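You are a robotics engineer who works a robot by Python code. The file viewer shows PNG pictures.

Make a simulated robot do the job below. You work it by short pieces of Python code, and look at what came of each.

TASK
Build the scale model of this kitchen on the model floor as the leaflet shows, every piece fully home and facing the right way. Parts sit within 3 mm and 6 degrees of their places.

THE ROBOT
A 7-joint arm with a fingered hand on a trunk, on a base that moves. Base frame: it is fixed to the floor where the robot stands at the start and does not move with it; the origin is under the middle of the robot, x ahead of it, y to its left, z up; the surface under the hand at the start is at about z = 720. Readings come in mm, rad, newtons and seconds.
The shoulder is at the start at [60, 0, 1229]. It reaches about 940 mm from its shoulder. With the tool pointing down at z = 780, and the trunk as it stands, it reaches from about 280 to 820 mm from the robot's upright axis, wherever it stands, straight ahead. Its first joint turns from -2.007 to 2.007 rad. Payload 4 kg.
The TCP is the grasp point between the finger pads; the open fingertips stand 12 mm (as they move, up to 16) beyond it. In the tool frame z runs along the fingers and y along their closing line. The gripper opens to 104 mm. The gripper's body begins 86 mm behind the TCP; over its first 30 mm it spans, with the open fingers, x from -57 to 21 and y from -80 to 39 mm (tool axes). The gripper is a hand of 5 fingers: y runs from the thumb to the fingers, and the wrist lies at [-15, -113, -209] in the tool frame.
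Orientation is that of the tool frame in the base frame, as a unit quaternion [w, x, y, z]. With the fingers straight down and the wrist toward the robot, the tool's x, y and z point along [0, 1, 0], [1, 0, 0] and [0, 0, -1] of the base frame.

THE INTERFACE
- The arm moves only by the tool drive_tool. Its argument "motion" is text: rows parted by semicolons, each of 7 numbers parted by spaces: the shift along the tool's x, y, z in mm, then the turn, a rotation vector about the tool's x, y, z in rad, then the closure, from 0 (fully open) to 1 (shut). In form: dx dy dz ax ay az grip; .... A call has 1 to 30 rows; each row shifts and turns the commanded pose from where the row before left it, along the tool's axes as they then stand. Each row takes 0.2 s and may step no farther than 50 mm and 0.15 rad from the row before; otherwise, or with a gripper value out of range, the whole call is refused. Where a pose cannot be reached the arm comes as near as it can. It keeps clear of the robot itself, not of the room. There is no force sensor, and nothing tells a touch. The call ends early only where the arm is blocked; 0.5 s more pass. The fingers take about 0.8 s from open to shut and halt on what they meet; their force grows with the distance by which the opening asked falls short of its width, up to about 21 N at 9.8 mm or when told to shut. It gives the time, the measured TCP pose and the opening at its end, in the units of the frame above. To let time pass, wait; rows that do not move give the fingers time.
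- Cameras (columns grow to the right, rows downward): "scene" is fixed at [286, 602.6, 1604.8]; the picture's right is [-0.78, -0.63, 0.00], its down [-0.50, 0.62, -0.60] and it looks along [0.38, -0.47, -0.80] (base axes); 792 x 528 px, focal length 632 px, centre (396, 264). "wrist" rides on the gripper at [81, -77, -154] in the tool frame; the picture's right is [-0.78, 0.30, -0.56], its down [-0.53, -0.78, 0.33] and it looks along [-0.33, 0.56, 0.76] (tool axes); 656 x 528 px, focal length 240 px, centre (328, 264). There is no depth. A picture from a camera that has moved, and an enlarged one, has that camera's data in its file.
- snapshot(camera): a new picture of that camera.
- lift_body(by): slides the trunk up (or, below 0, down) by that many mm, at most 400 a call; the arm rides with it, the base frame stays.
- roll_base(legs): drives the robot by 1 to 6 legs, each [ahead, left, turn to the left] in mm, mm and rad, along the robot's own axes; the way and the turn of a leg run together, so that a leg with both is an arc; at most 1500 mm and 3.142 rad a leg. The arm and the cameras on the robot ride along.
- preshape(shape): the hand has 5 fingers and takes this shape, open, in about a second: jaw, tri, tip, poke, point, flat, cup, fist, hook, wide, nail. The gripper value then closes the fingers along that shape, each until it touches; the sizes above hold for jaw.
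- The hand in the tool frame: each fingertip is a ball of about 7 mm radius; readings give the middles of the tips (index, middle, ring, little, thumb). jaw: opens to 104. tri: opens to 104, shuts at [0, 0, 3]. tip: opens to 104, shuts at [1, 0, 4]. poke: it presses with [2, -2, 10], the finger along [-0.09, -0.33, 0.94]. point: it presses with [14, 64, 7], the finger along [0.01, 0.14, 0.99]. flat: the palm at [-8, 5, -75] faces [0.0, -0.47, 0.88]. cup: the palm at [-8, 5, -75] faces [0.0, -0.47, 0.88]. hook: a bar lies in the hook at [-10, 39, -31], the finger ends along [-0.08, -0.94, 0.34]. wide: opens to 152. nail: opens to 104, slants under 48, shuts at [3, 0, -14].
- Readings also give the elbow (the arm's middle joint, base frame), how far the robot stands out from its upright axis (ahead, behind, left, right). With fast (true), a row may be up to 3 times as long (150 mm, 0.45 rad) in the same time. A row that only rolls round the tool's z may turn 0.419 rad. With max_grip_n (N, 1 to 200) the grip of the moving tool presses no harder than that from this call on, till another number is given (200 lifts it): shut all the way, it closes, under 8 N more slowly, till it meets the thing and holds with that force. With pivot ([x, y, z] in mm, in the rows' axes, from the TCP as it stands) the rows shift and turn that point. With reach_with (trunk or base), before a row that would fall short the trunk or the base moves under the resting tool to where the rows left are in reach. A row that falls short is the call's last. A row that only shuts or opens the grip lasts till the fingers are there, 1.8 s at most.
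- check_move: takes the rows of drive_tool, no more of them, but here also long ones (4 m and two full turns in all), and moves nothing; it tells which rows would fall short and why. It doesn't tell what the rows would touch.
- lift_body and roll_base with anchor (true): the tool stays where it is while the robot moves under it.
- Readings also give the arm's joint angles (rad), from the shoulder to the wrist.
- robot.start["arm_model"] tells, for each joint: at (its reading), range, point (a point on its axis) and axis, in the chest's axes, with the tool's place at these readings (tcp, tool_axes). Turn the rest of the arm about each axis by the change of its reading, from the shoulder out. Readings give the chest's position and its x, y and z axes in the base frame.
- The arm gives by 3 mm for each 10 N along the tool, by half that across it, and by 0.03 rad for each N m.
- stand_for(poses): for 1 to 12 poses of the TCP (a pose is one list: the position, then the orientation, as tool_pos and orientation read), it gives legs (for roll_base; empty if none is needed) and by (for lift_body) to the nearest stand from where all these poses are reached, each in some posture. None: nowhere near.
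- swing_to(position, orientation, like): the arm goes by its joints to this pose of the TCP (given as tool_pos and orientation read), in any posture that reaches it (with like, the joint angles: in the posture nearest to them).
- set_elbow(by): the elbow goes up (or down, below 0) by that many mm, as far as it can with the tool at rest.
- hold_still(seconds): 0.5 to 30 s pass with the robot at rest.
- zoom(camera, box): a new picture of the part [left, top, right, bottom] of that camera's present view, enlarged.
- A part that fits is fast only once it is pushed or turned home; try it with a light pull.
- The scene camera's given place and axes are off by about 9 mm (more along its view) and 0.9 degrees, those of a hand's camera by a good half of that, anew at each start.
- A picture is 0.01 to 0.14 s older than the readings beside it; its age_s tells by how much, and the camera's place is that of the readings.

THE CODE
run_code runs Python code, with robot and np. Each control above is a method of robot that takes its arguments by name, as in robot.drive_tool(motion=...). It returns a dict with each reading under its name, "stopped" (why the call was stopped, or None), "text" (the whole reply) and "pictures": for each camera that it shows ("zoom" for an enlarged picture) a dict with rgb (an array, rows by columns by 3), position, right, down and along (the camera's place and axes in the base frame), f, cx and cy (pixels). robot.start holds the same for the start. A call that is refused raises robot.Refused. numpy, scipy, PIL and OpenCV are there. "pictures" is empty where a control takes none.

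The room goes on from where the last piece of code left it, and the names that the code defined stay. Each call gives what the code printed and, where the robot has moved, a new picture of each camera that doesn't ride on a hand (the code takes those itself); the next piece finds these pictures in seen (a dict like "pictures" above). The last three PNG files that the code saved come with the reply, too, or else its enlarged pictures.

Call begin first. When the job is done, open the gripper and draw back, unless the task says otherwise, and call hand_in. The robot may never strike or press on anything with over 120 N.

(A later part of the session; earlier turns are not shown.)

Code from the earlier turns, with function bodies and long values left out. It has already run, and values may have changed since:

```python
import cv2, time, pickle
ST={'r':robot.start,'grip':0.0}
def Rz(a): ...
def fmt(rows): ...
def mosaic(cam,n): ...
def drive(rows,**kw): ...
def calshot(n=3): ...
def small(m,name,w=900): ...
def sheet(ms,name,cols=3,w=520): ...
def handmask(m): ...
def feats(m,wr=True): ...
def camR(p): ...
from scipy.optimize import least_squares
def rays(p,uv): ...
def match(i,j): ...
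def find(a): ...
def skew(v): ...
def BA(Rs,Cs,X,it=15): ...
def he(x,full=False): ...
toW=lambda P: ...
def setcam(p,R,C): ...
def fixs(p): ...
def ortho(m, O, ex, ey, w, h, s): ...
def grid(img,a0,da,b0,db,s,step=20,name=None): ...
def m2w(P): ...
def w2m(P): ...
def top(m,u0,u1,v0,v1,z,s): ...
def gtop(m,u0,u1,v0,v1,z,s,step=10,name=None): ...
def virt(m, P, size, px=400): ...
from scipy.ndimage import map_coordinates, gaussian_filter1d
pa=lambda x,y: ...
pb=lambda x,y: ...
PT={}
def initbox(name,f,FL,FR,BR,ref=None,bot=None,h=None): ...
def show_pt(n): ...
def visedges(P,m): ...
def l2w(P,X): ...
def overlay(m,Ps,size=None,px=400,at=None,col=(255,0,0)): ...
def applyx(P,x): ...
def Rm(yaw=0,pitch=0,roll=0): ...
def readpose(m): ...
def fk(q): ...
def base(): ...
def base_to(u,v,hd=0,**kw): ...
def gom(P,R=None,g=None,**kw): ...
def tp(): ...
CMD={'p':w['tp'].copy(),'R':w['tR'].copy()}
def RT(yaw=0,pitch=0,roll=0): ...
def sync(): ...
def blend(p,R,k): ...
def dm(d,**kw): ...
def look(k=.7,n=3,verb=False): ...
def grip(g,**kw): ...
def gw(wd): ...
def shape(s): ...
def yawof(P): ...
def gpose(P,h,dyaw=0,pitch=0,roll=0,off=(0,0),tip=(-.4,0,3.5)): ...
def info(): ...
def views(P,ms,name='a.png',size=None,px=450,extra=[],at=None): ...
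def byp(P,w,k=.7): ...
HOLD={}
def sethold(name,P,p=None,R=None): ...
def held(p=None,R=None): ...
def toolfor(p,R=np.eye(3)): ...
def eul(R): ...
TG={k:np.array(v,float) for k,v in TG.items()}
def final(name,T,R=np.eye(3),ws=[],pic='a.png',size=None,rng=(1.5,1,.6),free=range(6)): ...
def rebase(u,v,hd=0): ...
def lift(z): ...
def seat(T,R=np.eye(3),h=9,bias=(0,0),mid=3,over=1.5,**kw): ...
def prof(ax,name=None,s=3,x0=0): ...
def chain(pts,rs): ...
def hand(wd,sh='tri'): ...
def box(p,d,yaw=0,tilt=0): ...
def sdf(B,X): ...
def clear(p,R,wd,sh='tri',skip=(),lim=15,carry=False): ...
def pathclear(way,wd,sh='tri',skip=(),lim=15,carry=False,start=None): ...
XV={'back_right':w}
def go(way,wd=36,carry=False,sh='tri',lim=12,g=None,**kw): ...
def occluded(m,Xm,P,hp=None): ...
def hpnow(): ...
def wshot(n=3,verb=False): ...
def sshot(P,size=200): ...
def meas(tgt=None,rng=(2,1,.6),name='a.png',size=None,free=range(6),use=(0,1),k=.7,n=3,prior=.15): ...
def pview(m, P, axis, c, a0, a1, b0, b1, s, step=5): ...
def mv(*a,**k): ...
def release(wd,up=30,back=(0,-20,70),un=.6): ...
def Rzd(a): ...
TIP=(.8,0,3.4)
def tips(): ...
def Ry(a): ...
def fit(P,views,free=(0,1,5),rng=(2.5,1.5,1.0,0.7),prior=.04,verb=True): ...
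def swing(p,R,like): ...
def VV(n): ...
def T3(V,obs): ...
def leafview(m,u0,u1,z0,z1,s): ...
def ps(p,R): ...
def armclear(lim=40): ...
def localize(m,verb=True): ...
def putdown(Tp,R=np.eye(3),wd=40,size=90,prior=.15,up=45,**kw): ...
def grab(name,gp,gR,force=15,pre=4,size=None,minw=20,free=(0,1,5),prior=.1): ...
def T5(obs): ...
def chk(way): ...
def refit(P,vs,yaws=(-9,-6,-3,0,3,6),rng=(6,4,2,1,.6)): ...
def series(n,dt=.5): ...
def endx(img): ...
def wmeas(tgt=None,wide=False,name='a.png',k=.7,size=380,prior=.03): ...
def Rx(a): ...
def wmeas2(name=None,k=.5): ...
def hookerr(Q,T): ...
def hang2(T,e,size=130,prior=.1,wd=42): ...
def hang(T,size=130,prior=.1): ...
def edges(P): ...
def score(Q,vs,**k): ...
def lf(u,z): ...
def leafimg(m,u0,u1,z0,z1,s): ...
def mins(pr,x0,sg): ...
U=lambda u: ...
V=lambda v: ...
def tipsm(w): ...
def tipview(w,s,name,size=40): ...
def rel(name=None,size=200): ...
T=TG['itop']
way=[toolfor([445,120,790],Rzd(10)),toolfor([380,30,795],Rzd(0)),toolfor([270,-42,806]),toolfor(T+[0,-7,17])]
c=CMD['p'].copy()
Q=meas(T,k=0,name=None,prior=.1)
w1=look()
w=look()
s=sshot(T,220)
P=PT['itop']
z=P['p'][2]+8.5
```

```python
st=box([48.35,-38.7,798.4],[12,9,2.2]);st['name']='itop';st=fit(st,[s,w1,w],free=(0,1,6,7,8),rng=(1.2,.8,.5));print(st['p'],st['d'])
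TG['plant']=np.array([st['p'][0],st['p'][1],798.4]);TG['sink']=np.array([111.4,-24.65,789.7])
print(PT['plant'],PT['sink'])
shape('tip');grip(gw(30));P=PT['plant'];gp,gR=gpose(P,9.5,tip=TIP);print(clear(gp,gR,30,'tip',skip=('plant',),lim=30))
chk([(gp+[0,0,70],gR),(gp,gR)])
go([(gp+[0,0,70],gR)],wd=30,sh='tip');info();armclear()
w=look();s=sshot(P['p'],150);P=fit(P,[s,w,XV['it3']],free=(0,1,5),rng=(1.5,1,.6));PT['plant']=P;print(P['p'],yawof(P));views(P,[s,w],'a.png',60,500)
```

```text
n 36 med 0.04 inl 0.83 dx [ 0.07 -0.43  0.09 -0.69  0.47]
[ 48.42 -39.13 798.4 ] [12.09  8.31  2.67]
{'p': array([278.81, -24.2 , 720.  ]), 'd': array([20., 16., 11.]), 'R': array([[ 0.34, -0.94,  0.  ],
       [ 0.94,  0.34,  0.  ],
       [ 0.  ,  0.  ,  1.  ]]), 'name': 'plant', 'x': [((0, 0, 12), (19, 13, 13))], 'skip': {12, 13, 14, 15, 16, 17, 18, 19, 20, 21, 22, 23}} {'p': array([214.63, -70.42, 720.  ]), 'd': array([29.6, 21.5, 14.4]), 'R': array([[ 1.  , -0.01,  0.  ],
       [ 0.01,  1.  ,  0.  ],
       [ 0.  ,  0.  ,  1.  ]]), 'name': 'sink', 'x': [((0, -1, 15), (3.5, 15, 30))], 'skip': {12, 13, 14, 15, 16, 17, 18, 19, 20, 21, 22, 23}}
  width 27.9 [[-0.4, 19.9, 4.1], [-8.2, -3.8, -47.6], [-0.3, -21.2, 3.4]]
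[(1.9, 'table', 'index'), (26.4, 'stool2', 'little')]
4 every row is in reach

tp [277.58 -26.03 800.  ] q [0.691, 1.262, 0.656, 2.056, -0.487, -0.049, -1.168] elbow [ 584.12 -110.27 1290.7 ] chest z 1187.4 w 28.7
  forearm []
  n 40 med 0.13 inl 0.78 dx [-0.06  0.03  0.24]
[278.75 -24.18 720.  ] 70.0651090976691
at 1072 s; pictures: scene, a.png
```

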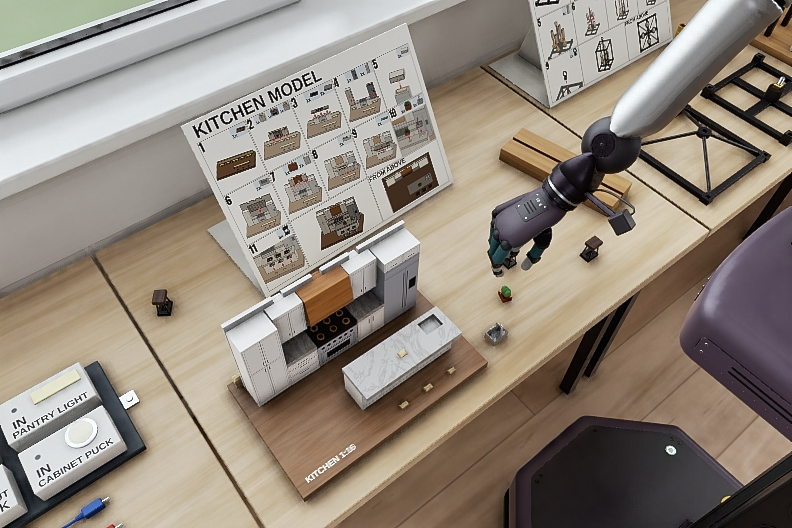

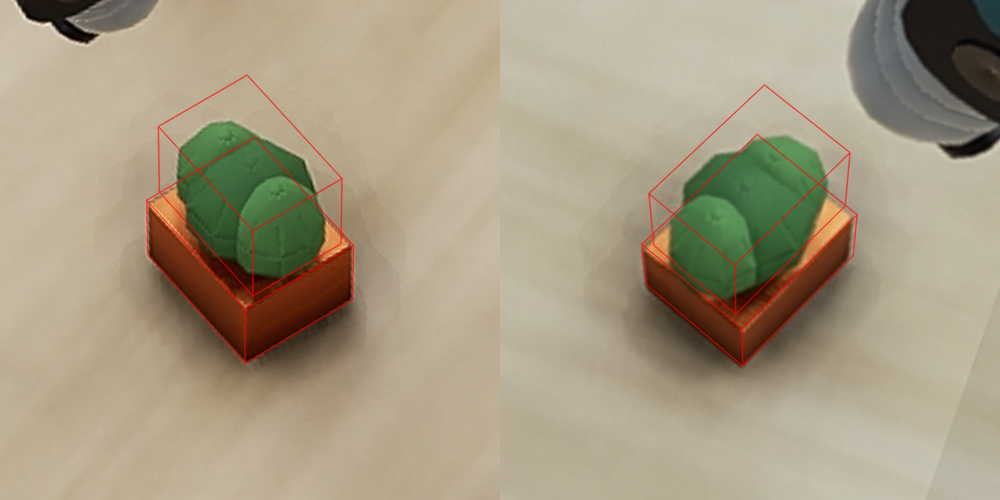

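```python
TG['plant']=np.array([48.4,-38.9,798.4])
gp,gR=gpose(P,9.6,tip=TIP);grab('plant',gp,gR,force=6,size=70,minw=9,prior=.2)
dm([0,0,6],step=2);dm([0,0,14],step=6);Q=meas(size=70,name='b.png',prior=.25);tips()
```

```text
n 13 med 0.06 inl 0.85 dx [ 0.01 -0.08]
  off [ 0.22 -0.21  5.18]
  width 7.9 [[2.5, 11.1, 4.0], [-7.8, -2.6, -54.7], [0.4, -15.1, 2.7]]
  n 7 med 0.05 inl 0.86 dx [ 1.47 -0.4   0.11]
  tips in part [[-1.3, 12.4, 9.6], [0.8, -13.8, 11.0]]
Traceback (most recent call last):
  File "code154", line 3, in <module>
    dm([0,0,6],step=2);dm([0,0,14],step=6);Q=meas(size=70,name='b.png',prior=.25);tips()
    ~~^^^^^^^^^^^^^^^^
  File "code23", line 19, in dm
    def dm(d,**kw): return mv(CMD['p']+np.array(d,float),**kw)
                           ~~^^^^^^^^^^^^^^^^^^^^^^^^^^^^^^^^^
  File "code57", line 8, in mv
    if HOLD.get('name') and ST['grip']>.95 and r['gripper_width']<HOLD.get('minw',0): raise RuntimeError('SLIPPED width %s'%r['gripper_width'])
                                                                                      ^^^^^^^^^^^^^^^^^^^^^^^^^^^^^^^^^^^^^^^^^^^^^^^^^^^^^^^^^
RuntimeError: SLIPPED width 8.8
at 1077 s; pictures: scene, a.png
```

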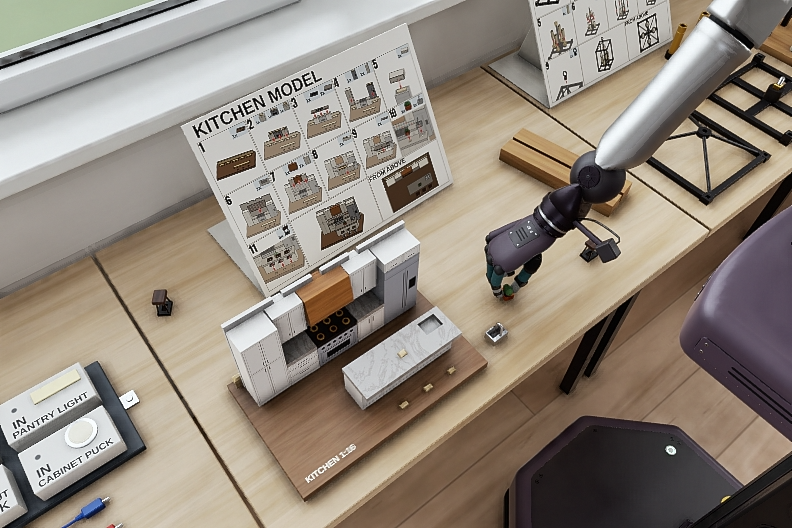

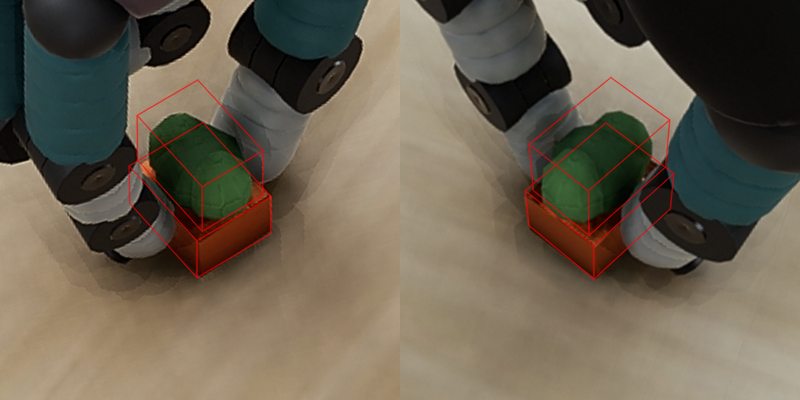

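```python
HOLD['minw']=5;Q=meas(size=70,name='b.png',prior=.25);tips();print(ST['r']['fingertips'])
```

```text
n 15 med 0.08 inl 0.87 dx [ 0.25  0.08 -0.08 -0.01 -0.09  0.01]
  part [279.92 -25.58 725.35] rot [ 0.32  0.09 70.19] 
  tips in part [[-0.2, 12.3, 9.0], [0.7, -13.6, 11.0]]
[[1.3, 10.8, 4.7], [-7.2, -1.9, -57.6], [-23.8, -4.5, -64.5], [-37.1, -5.8, -70.1], [0.4, -15.1, 2.7]]
at 1077 s; pictures: b.png
```

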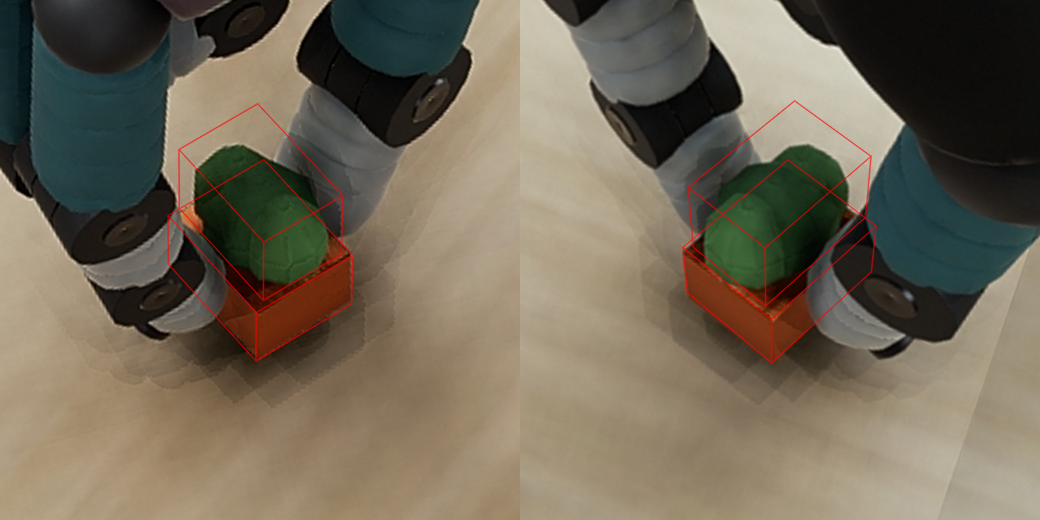

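```python
T=TG['plant']
way=[toolfor([279,-25,760],Rzd(70)),toolfor([270,-30,790],Rzd(0)),toolfor([200,-38,815]),toolfor(T+[0,0,16])]
pathclear(way,12,'tip',lim=14,carry=True)
mv(*way[0],step=8);mv(*way[1],step=8,astep=.06);Q=meas(size=70,name=None,prior=.25);tips()
mv(*toolfor([200,-38,815]),step=12);mv(*toolfor(T+[0,0,16]),step=12);Q=meas(T,size=70,prior=.25);tips();info()
```

```text
leg 0 [(5.3, 'table', 'HELD')]
  n 18 med 0.08 inl 0.78 dx [-0.4   0.11  0.04  0.15 -0.05  0.  ]
  part [269.29 -29.96 789.33] rot [-0.   -0.03 -0.01] 
  tips in part [[0.2, 12.2, 8.9], [1.1, -13.7, 11.0]]
  n 8 med 0.03 inl 0.88 dx [-0.08 -0.03 -0.07 -0.14 -0.18  0.04]
  part [ 47.04 -38.88 815.86] rot [0.05 0.01 0.07] err [-1.36  0.02 17.46]
  tips in part [[0.5, 12.7, 8.8], [1.2, -13.7, 11.0]]
tp [ 49.18 -37.66 830.1 ] q [-0.138, 1.433, 0.986, 1.909, 0.915, -1.339, -0.86] elbow [ 325.69  -24.95 1238.2 ] chest z 1188.7 w 7.7
at 1089 s; pictures: scene, a.png
```

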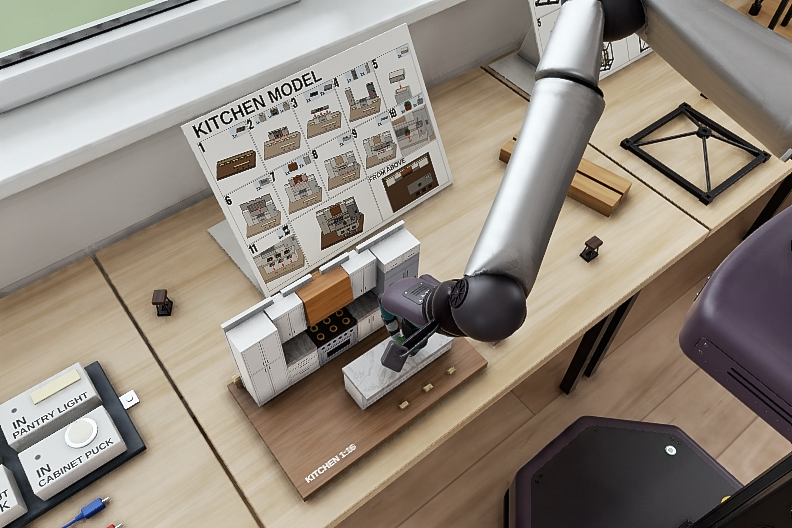

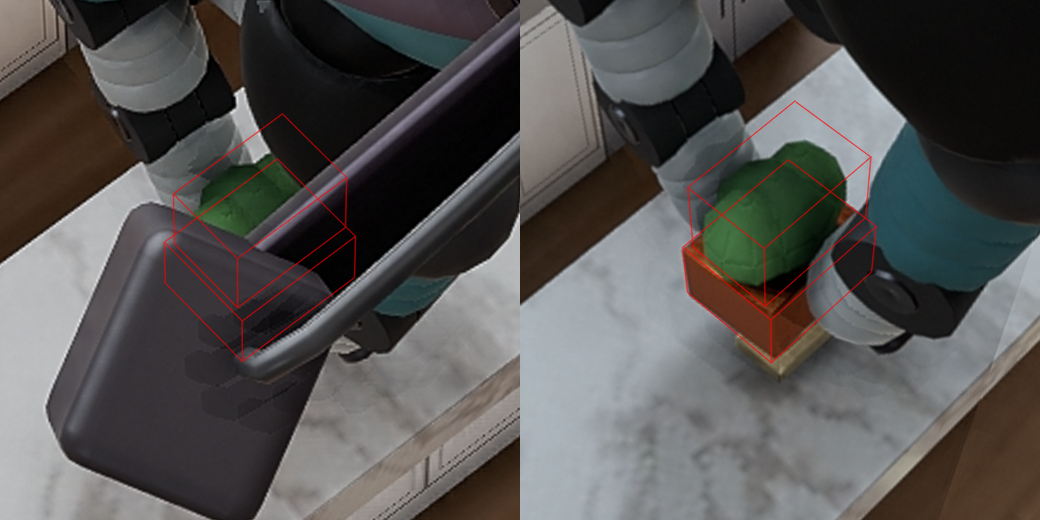

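```python
def align(T,h,R=np.eye(3),tol=.4,n=4,**kw):
    for i in range(n):
        mv(*toolfor(T+[0,0,h],R),step=4);Q=meas(T,name=None,**kw)
        if np.abs((Q['p']-T)[:2]).max()<tol and np.abs(eul(Q['R']@R.T)).max()<1.5: break
    return Q
def down(T,dz,pic='a.png',**kw):
    dm([0,0,-dz],step=1.2);c=CMD['p'].copy();Q=meas(T,k=0,name=pic,**kw);print('   lag',ST['w']['tp']-c);return Q
Q=align(T,6,use=(1,),prior=.25)
Q=down(T,(Q['p']-T)[2]-1.5,pic=None,use=(1,),prior=.25)
Q=down(T,2,use=(1,),prior=.25,size=70);tips()
```

```text
n 8 med 0.09 inl 0.75 dx [-0.09  0.16  0.05 -0.17  0.    0.16]
  part [ 48.65 -37.59 804.44] rot [-0.1   0.01  0.18] err [0.25 1.31 6.04]
  n 7 med 0.17 inl 0.71 dx [-0.36  0.74  0.24 -0.11  0.24 -0.04]
  part [ 48.42 -37.85 804.52] rot [-0.23  0.25  0.17] err [0.02 1.05 6.12]
  n 8 med 0.12 inl 0.88 dx [-0.09 -0.02 -0.1  -0.12 -0.18 -0.15]
  part [ 48.15 -39.09 804.2 ] rot [-0.03 -0.29 -0.39] err [-0.25 -0.19  5.8 ]
  n 8 med 0.05 inl 1.00 dx [ 0.36 -0.6  -0.15 -0.11 -0.03  0.2 ]
  part [ 49.2  -40.29 800.05] rot [-0.23 -0.24 -0.07] err [ 0.8  -1.39  1.65]
   lag [ 0.64 -0.63  0.27]
  n 8 med 0.05 inl 1.00 dx [ 0.01  0.17  0.06 -0.05  0.1   0.08]
  part [ 49.24 -39.3  798.52] rot [-0.26 -0.16 -0.02] err [ 0.84 -0.4   0.12]
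   lag [0.68 0.2  0.69]
  tips in part [[0.7, 12.2, 8.9], [1.5, -14.8, 10.5]]
at 1093 s; pictures: scene, a.png
```

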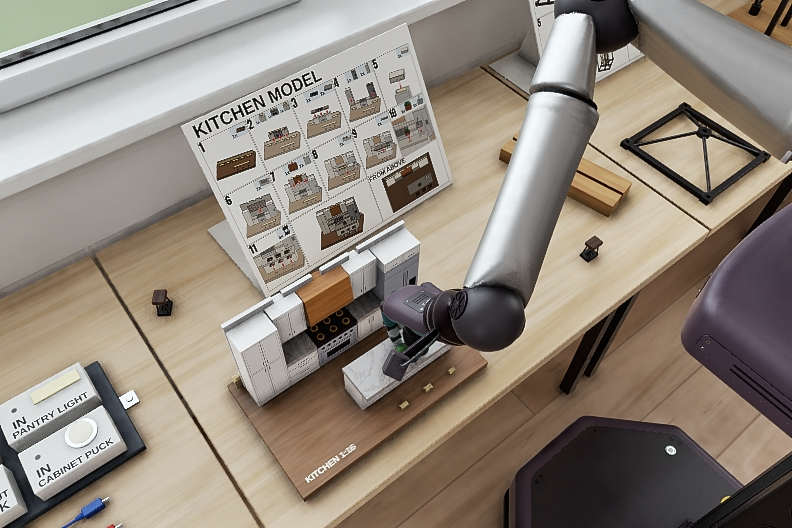

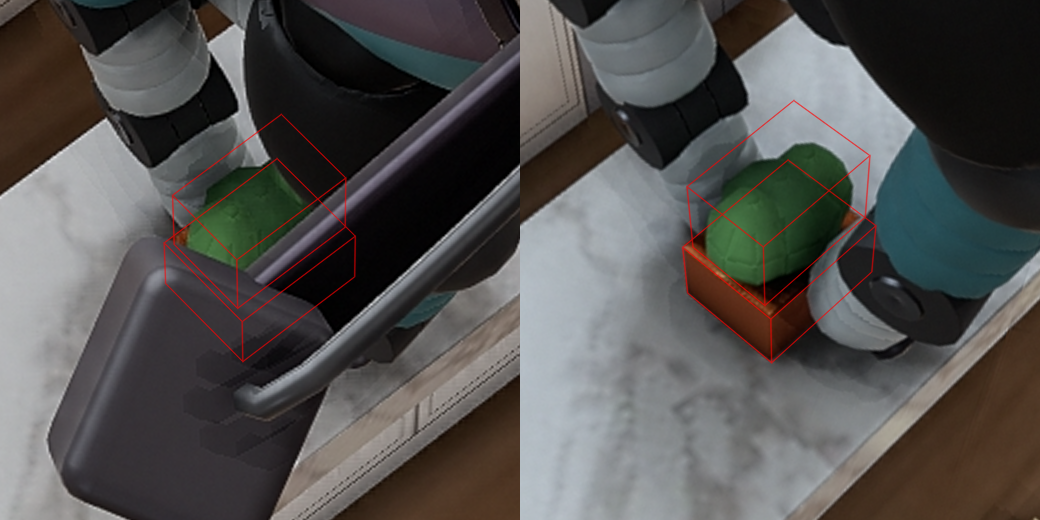

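```python
def letgo(wd,up=30,un=.3):
    dm([0,0,un]);drive([[0,0,0,0,0,0,gw(x)] for x in np.linspace(ST['r']['gripper_width'],wd,6)]);PT[HOLD['name']]=dict(ST['Q']);HOLD.clear();dm([0,0,up],step=6)
letgo(28,up=35);w1=look()
P=PT['sink'];mv([215,-72,860],RT(0,0,0));w=look();final('plant',T,ws=[w1,w],size=70)
s=sshot(P['p'],150);XV['sink2']=w;XV['sink2s']=s;views(P,[s,w],'b.png',80,600,at=P['p']+[0,0,20])
```

```text
n 39 med 0.04 inl 0.90 dx [ 0.29 -0.26  0.5   0.5  -0.4  -0.35]
plant err [ 0.33 -0.21  0.5 ] rot [ 0.5  -0.4  -0.35]
at 1099 s; pictures: scene, a.png, b.png
```

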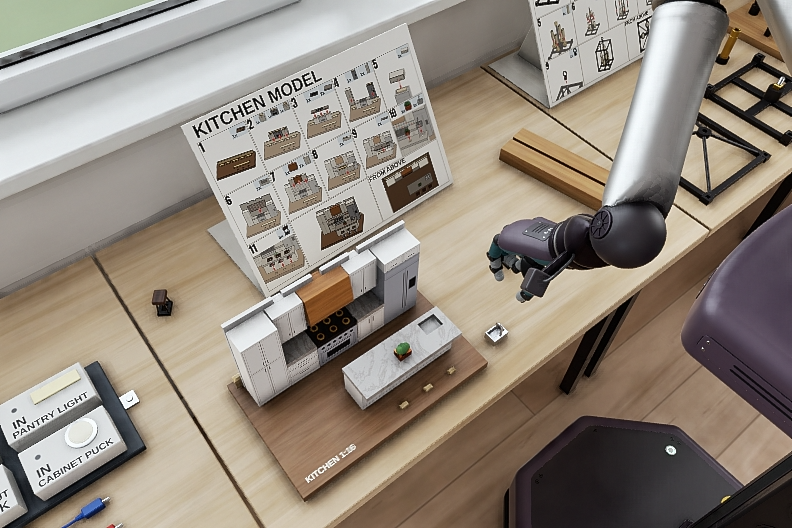

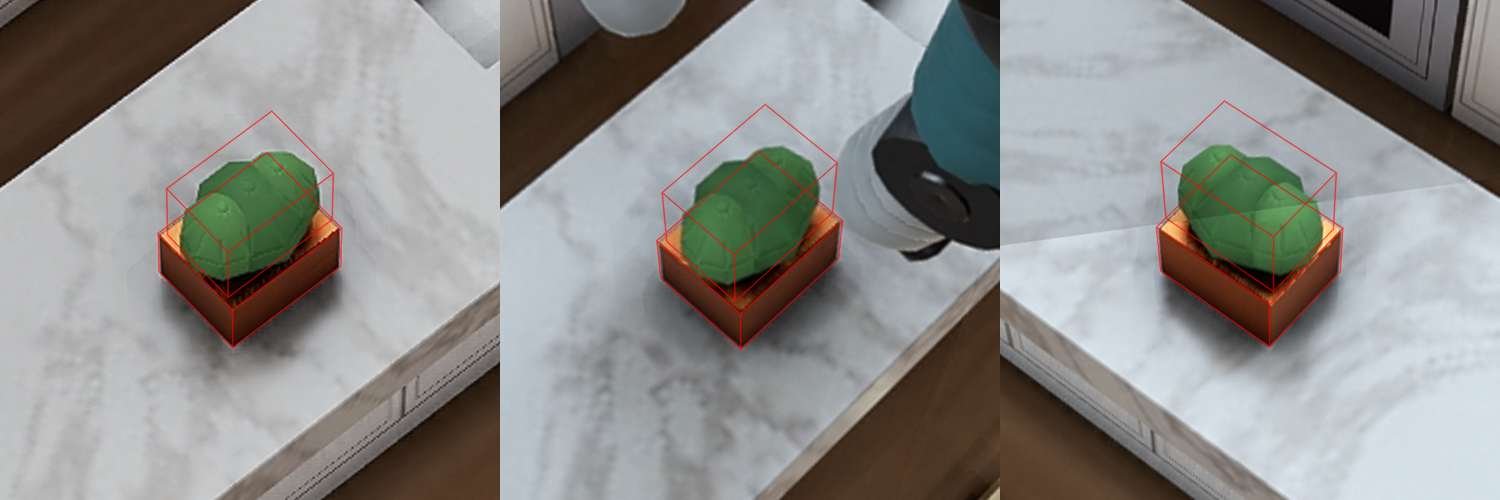

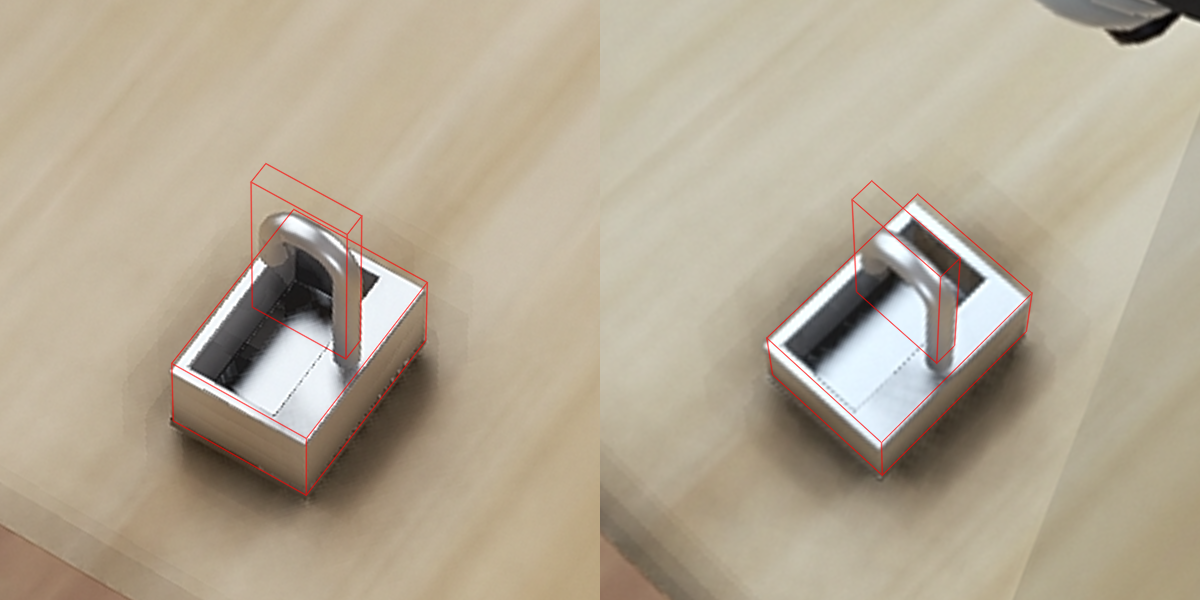

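```python
vs=[s,w,XV['it3'],XV['isl2'],XV['it2'],XV['s_sink']]
for z in(733.5,734.4):
    sheet([gtop(m,192,238,-90,-52,z,10,5) for m in vs],'a.png' if z<734 else 'b.png',3,460)
```

```text
at 1099 s; pictures: a.png, b.png
```

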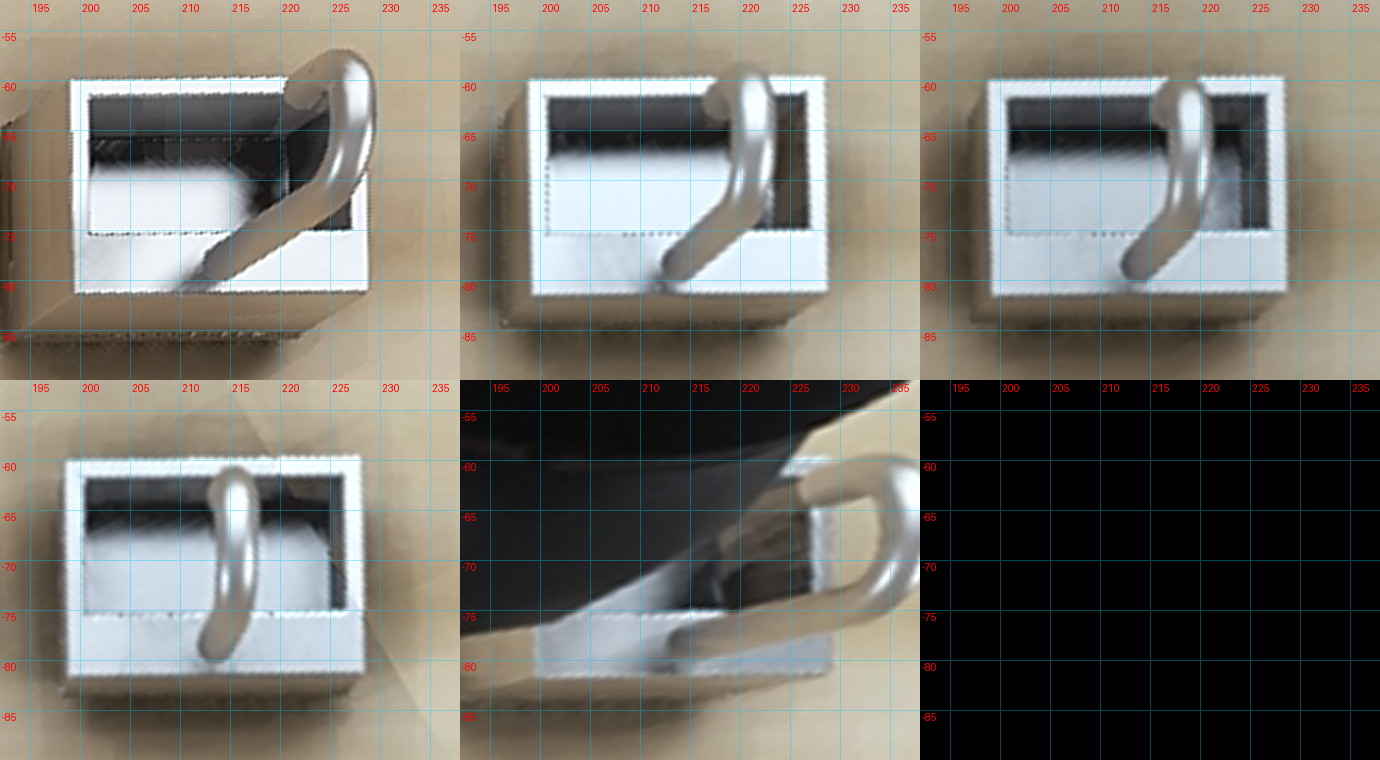

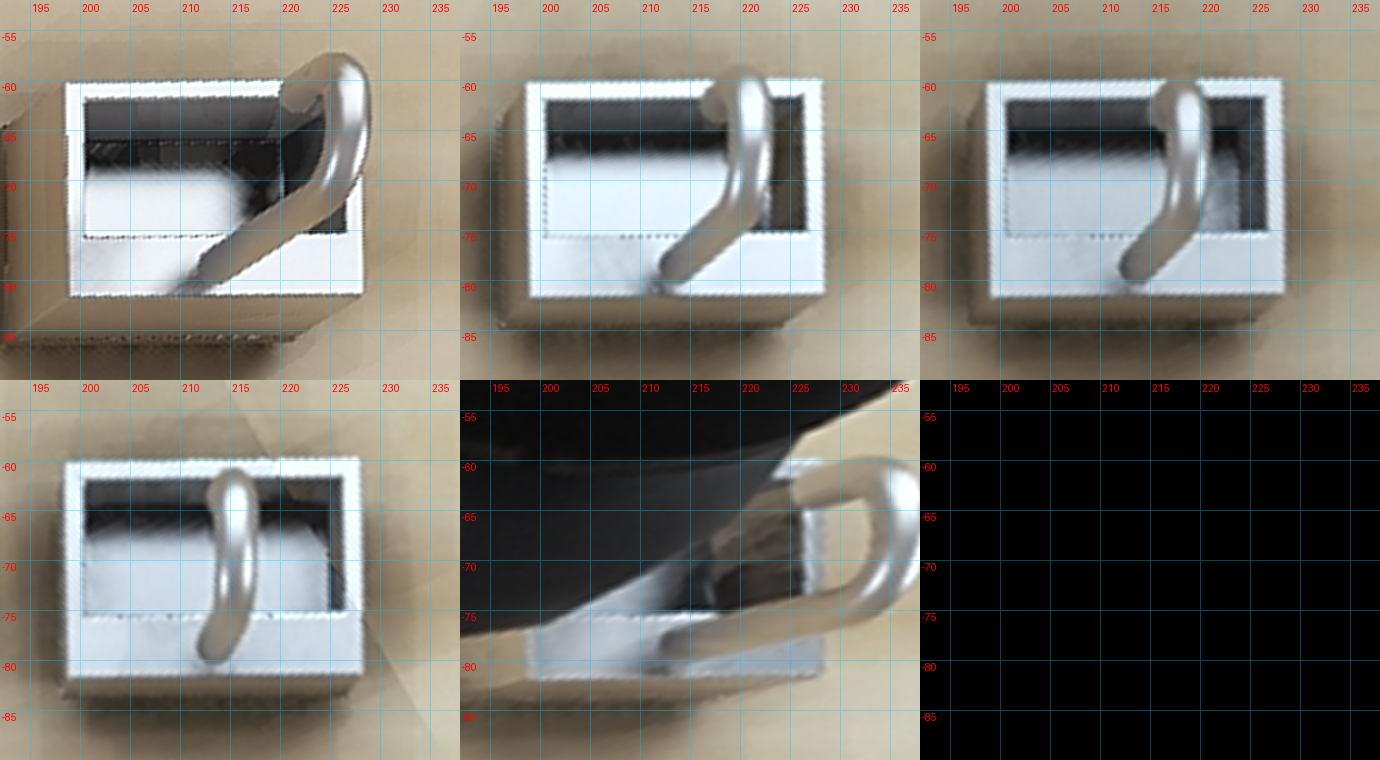

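```python
P=PT['sink'];P['p']=np.array([213.5,-70.7,720]);P['R']=Rzd(.6);P['d']=np.array([29.6,21.6,14.4]);P['x']=[((0,-1,15),(3.5,15,24))];P['skip']=set(range(24))-{1,3,6,7}
P=fit(P,[s,w,XV['it3'],XV['isl2']],free=(0,1,5,6,7,8),rng=(1,.6,.5),prior=.1);print(P['p'],P['d'],yawof(P));PT['sink']=P
shape('tri');grip(gw(34));gp,gR=gpose(P,11.9,pitch=-1,tip=(0,0,3.5));print(clear(gp,gR,34,skip=('sink',),lim=20))
mv(gp+[0,0,45],gR);mv(gp+[0,0,4],gR,step=10);w=look(.9);mv(gp+[0,0,.5],gR);w=look(.7);print(tipsm(w)-P['p']);mv(gp,gR);grip(1,max_grip_n=8)
w=wshot();s=sshot(P['p'],150);Q=fit(P,[s,w],free=(0,1,5),rng=(1.5,1,.6),prior=.1);sethold('sink',Q,w['tp'],w['tR']);HOLD['minw']=12;tips()
views(Q,[s,w],'a.png',70,600)
```

```text
n 53 med 0.03 inl 0.98 dx [-0.01 -0.09  0.16 -0.14 -0.17  0.06]
[213.49 -70.79 720.  ] [29.46 21.43 14.46] 0.763641170572301
  width 33.7 [[8.0, 23.8, 4.2], [-8.9, 24.1, 3.9], [-0.3, -25.1, 2.7]]
[(4.5, 'table', 'thumb')]
[[ -8.88  23.86  13.26]
 [  8.01  24.38  13.64]
 [  0.04 -24.94  13.87]]
  width 17.7 [[9.0, 15.5, 4.0], [-8.0, 15.6, 4.1], [0.0, -16.8, 2.9]]
  n 24 med 0.06 inl 0.71 dx [-0.04 -0.    2.28]
  tips in part [[-8.5, 15.9, 11.7], [8.5, 15.3, 11.5], [-0.8, -16.7, 12.2]]
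at 1108 s; pictures: scene, a.png
```

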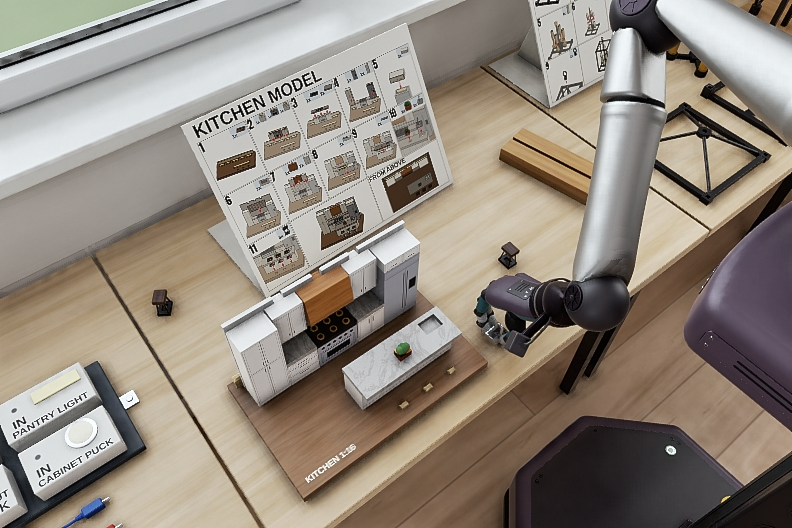

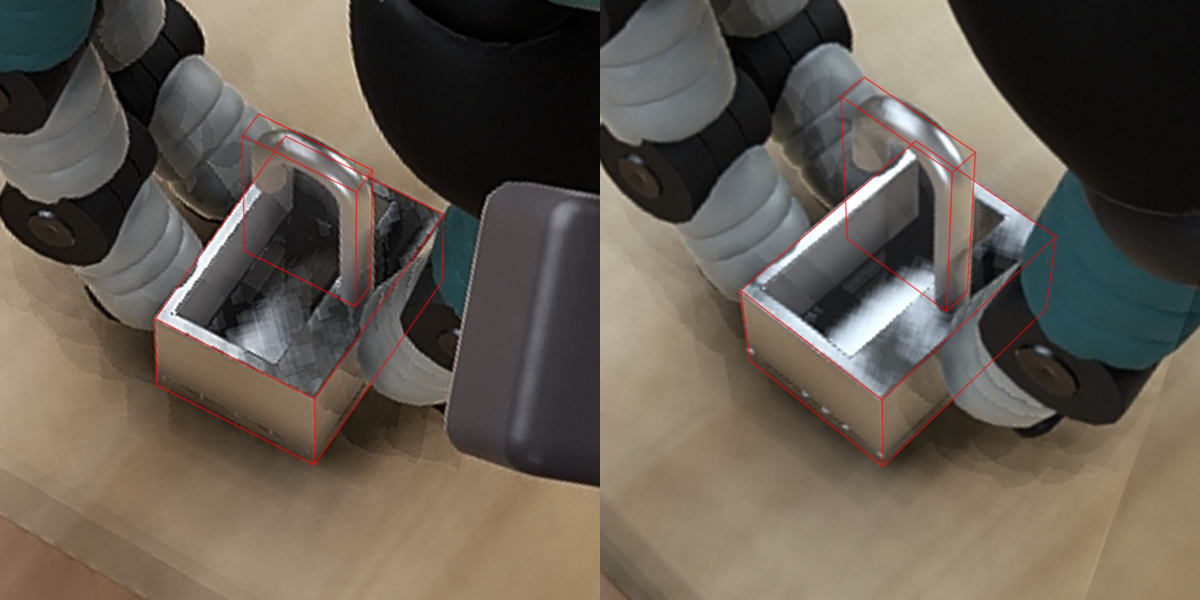

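```python
dm([0,0,6],step=2);dm([0,0,70],step=10);mv(*toolfor([175,-55,806]),step=10)
Q=meas(size=70,prior=.3,rng=(1.5,1,.6));tips()
def rimview(name,T=None,ms=None):
    Q=ST['Q'];c=Q['p'];ims=[]
    for m in ms or (ST['s'],ST['w']):
        z=c[2]+Q['d'][2];u0,v1=round(c[0])-24,round(c[1])+20;im=np.ascontiguousarray(top(m,u0,u0+48,v1-40,v1,z,14))
        X=np.array([[-1,-1],[1,-1],[1,1],[-1,1]])*Q['d'][:2]/2@Q['R'][:2,:2].T+c[:2]
        cv2.polylines(im,[np.int32(np.c_[(X[:,0]-u0)*14-.5,(v1-X[:,1])*14-.5]*16)],True,(255,0,0),1,cv2.LINE_AA,4);ims.append(im)
    sheet(ims,name,len(ims),672)
rimview('b.png')
```

```text
n 13 med 0.09 inl 0.77 dx [-0.27  0.03 -0.15 -0.16 -0.34  0.1 ]
  part [175.88 -56.25 806.39] rot [-0.11 -0.15 -0.04] 
  tips in part [[-8.2, 15.9, 11.9], [8.9, 14.6, 11.2], [-1.4, -16.6, 12.3]]
at 1113 s; pictures: scene, a.png, b.png
```

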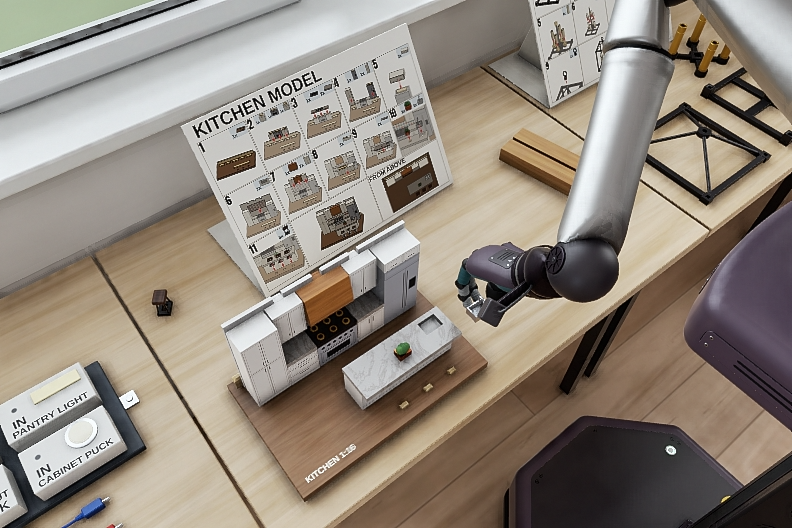

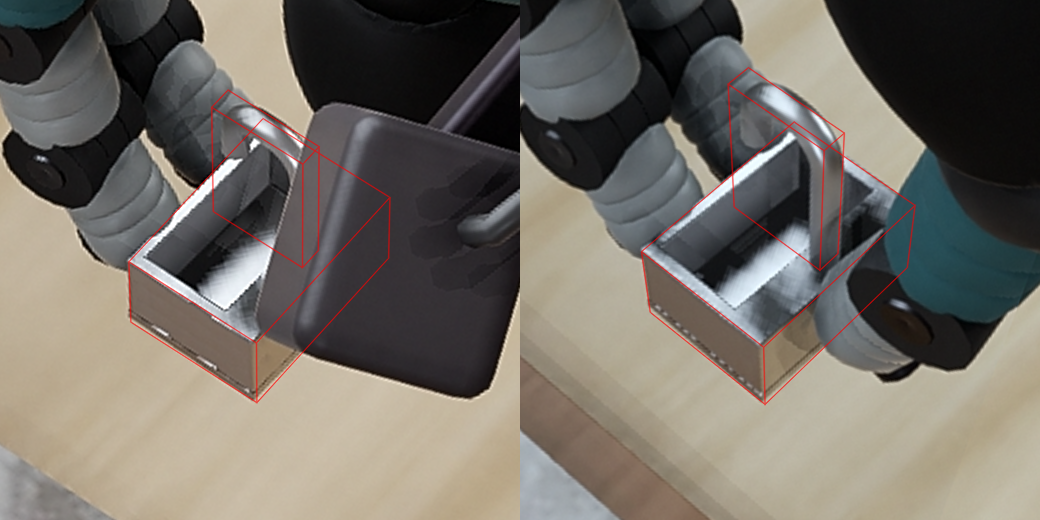

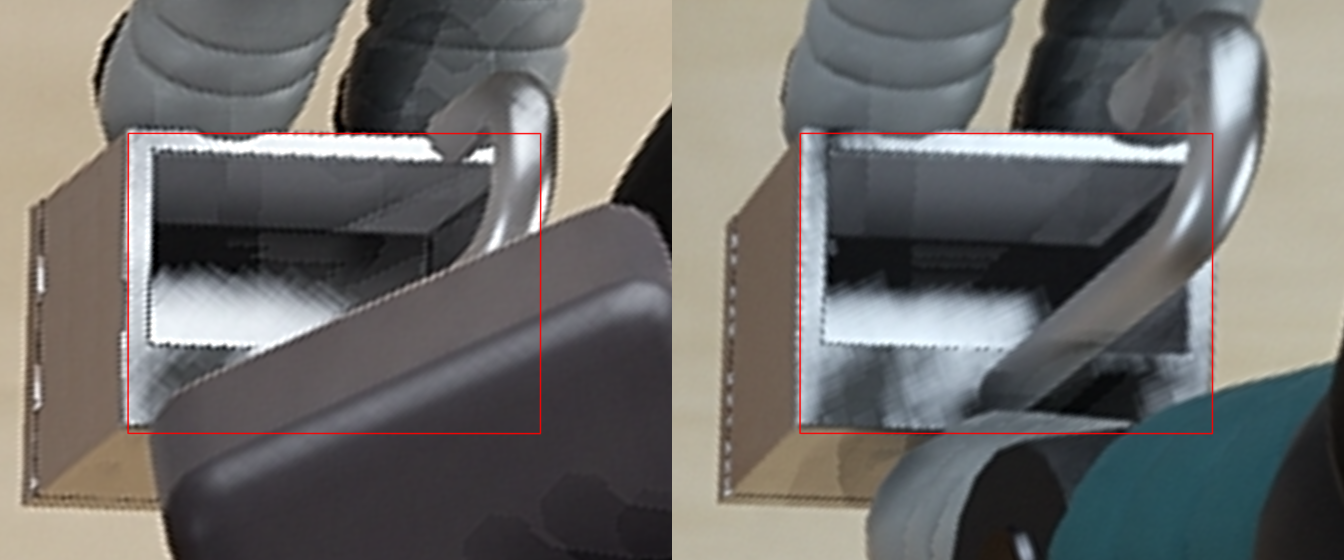

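```python
zt=14.46;up=(0,0,1)
ed=[((-13,9.0,zt),(13,9.0,zt),up,up),((-13,-4.7,zt),(13,-4.7,zt),up,up),((-13,-4.7,zt),(-13,9,zt),up,up),((13,-4.7,zt),(13,9,zt),up,up)]
P=dict(PT['sink']);P['e']=ed
# check on the resting pictures
P0=fit(P,[XV['sink2s'],XV['sink2'],XV['it3']],free=(0,1,5),rng=(.8,.6,.5),prior=.05)
PT['sink']=P;HOLD['P']=P
Q=dict(ST['Q']);Q['e']=ed;Q['R']=Rzd(-1.9);Q['p']=Q['p']+[-.1,.1,0]
Q=fit(Q,[ST['s'],ST['w']],free=(0,1,5),rng=(.8,.6,.5),prior=.05);print(Q['p'],eul(Q['R']));ST['Q']=Q;sethold('sink',Q,ST['w']['tp'],ST['w']['tR']);rimview('b.png');tips()
views(Q,[ST['s'],ST['w']],'a.png',60,600)
```

```text
n 70 med 0.07 inl 0.94 dx [ 0.05  0.01 -0.01]
  n 22 med 0.11 inl 0.82 dx [0.1  0.13 2.24]
[175.88 -56.02 806.39] [0.   0.   0.34]
  tips in part [[-8.1, 15.7, 11.8], [8.9, 14.3, 11.2], [-1.6, -16.8, 12.4]]
at 1113 s; pictures: b.png, a.png
```

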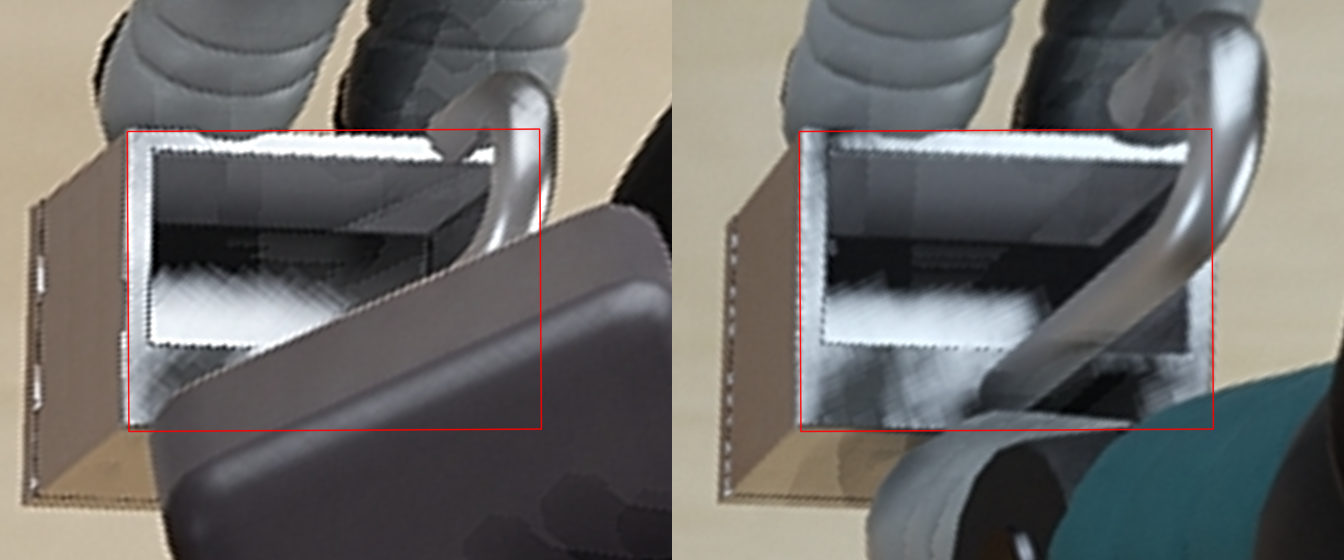

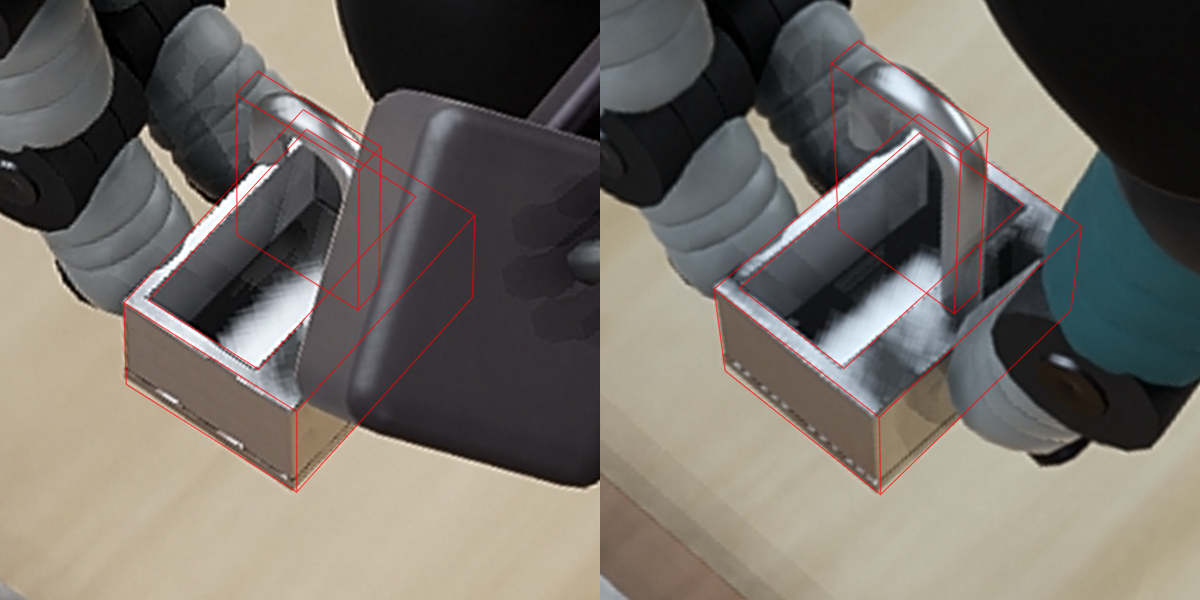

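```python
SEG=[((-11,9),(8,9),0),((-12,-4.7),(-2,-4.7),0),((5,-4.7),(12,-4.7),0),((-13,-4),(-13,6),1),((-14.75,-9),(-14.75,9),1),((13,-4),(13,-1),1),((14.75,-3),(14.75,2),1)]
def rimfit(m,Q,it=3,verb=True):
    c=Q['p'][:2].copy();a=np.radians(yawof(Q));z=Q['p'][2]+Q['d'][2];u0,v1=round(c[0])-24,round(c[1])+20;S=14
    im=top(m,u0,u0+48,v1-40,v1,z,S).astype(np.float32)
    for k in range(it):
        R2=np.array([[np.cos(a),-np.sin(a)],[np.sin(a),np.cos(a)]]);A=[];b=[];W=[]
        for p0,p1,ax in SEG:
            p0,p1=np.array(p0,float),np.array(p1,float);L=np.linalg.norm(p1-p0);n=np.array([1.,0]) if ax else np.array([0,1.])
            for t in np.arange(1,L,2)/L:
                o=np.arange(-1.2,1.21,.04);X=p0+(t+np.linspace(-1,1,9)[:,None,None]/L)*(p1-p0)+o[None,:,None]*n;Xw=X@R2.T+c
                pr=cv2.remap(im,((Xw[...,0]-u0)*S-.5).astype(np.float32),((v1-Xw[...,1])*S-.5).astype(np.float32),cv2.INTER_LINEAR).mean(0)
                g=np.linalg.norm(gaussian_filter1d(pr,4,axis=0,order=1),axis=1);g[np.abs(o)>(.85 if k==0 else .5)]=0;j=np.argmax(g)
                if g[j]<2: continue
                x=p0+t*(p1-p0);A.append([n[0],n[1],-x[1]*n[0]+x[0]*n[1]]);b.append(o[j]);W.append(min(1,g[j]/8))
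        A,b,W=np.array(A),np.array(b),np.array(W);x=least_squares(lambda x:W*(A@x-b),np.zeros(3),loss='soft_l1',f_scale=.1).x
        c=c+R2@x[:2];a+=x[2]
    Q=dict(Q);Q['p']=np.r_[c,Q['p'][2]];Q['R']=Rz(a)
    if verb: print('  rim',Q['p'],'yaw %.2f'%np.degrees(a),'n',len(b),'med %.2f'%np.median(np.abs(A@x-b)))
    return Q
for m in(XV['sink2s'],XV['sink2'],XV['it3']): rimfit(m,PT['sink'])
Q=rimfit(ST['w'],ST['Q']);rimfit(ST['s'],Q);ST['Q']=Q;sethold('sink',Q,ST['w']['tp'],ST['w']['tR']);rimview('b.png');tips()
```

```text
rim [213.48 -70.75 720.  ] yaw 0.75 n 33 med 0.08
  rim [213.53 -70.77 720.  ] yaw 1.08 n 33 med 0.04
  rim [213.59 -70.75 720.  ] yaw 1.05 n 32 med 0.04
  rim [175.82 -56.1  806.39] yaw -1.51 n 34 med 0.08
  rim [175.69 -56.18 806.39] yaw -1.70 n 29 med 0.08
  tips in part [[-8.6, 15.5, 11.8], [8.5, 14.7, 11.2], [-1.0, -16.8, 12.4]]
at 1113 s; pictures: b.png
```

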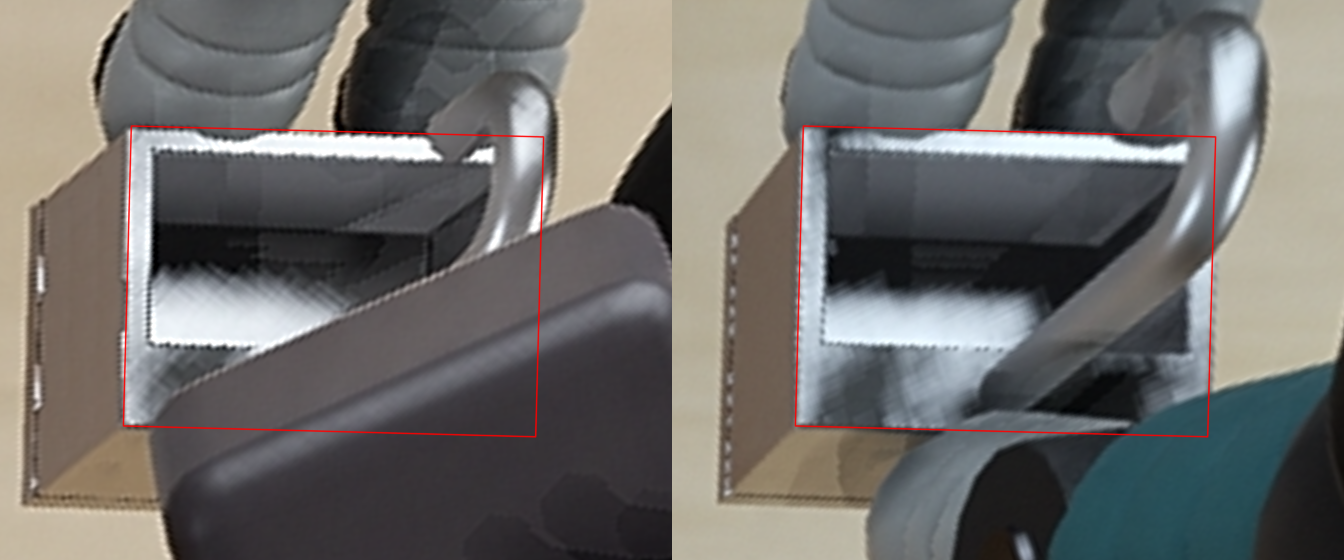

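```python
T=TG['sink']
def smeas(k=.7,pic=None):
    w=look(k);Q=rimfit(w,held(w['tp'],w['tR']),verb=False);R0=held(w['tp'],w['tR'])['R'];dy=yawof(Q)-yawof(dict(R=R0));Q['R']=Rzd(dy)@R0
    sethold('sink',Q,w['tp'],w['tR']);ST['w'],ST['Q']=w,Q;print('  err',Q['p']-T,'rot',eul(Q['R']),'hold',HOLD['p'])
    if pic: ST['s']=sshot(Q['p'],150);views(Q,[ST['s'],w],pic,70,600)
    return Q
p,R=toolfor(T+[0,0,11]);print(clear(p,R,18,lim=15),clear(p,R,32,lim=15))
mv(*toolfor(T+[0,-5,17]),step=10);Q=smeas()
for i in range(6):
    mv(*toolfor(T+[0,0,10.5]),step=3);Q=smeas()
    if np.abs((Q['p']-T)[:2]).max()<.3 and abs(yawof(Q))<.6: break
Q=smeas(0,'a.png');rimview('b.png')
```

```text
[(7.0, 'itop', 'middle')] [(6.9, 'itop', 'thumb'), (14.7, 'fridge', 'middle')]
  err [-0.35 -3.84 16.91] rot [-0.17 -0.2  -0.12] hold [ 0.15 -0.1  15.54]
  err [ 0.38 -0.98 11.23] rot [ 0.08  0.14 -0.01] hold [-0.02 -0.11 15.53]
  err [ 0.37 -0.72 11.05] rot [ 0.07  0.14 -0.12] hold [-0.01 -0.15 15.53]
  err [ 0.01  0.5  10.13] rot [0.05 0.14 0.07] hold [-0.01 -0.11 15.53]
  err [-0.2   0.52 10.27] rot [ 0.07  0.15 -0.09] hold [ 0.03 -0.12 15.53]
  err [-0.17  0.26 10.32] rot [-0.27 -0.23 -0.06] hold [ 0.15 -0.06 15.53]
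  err [-0.19  0.27 10.32] rot [-0.27 -0.23 -0.09] hold [ 0.16 -0.06 15.53]
at 1118 s; pictures: scene, a.png, b.png
```

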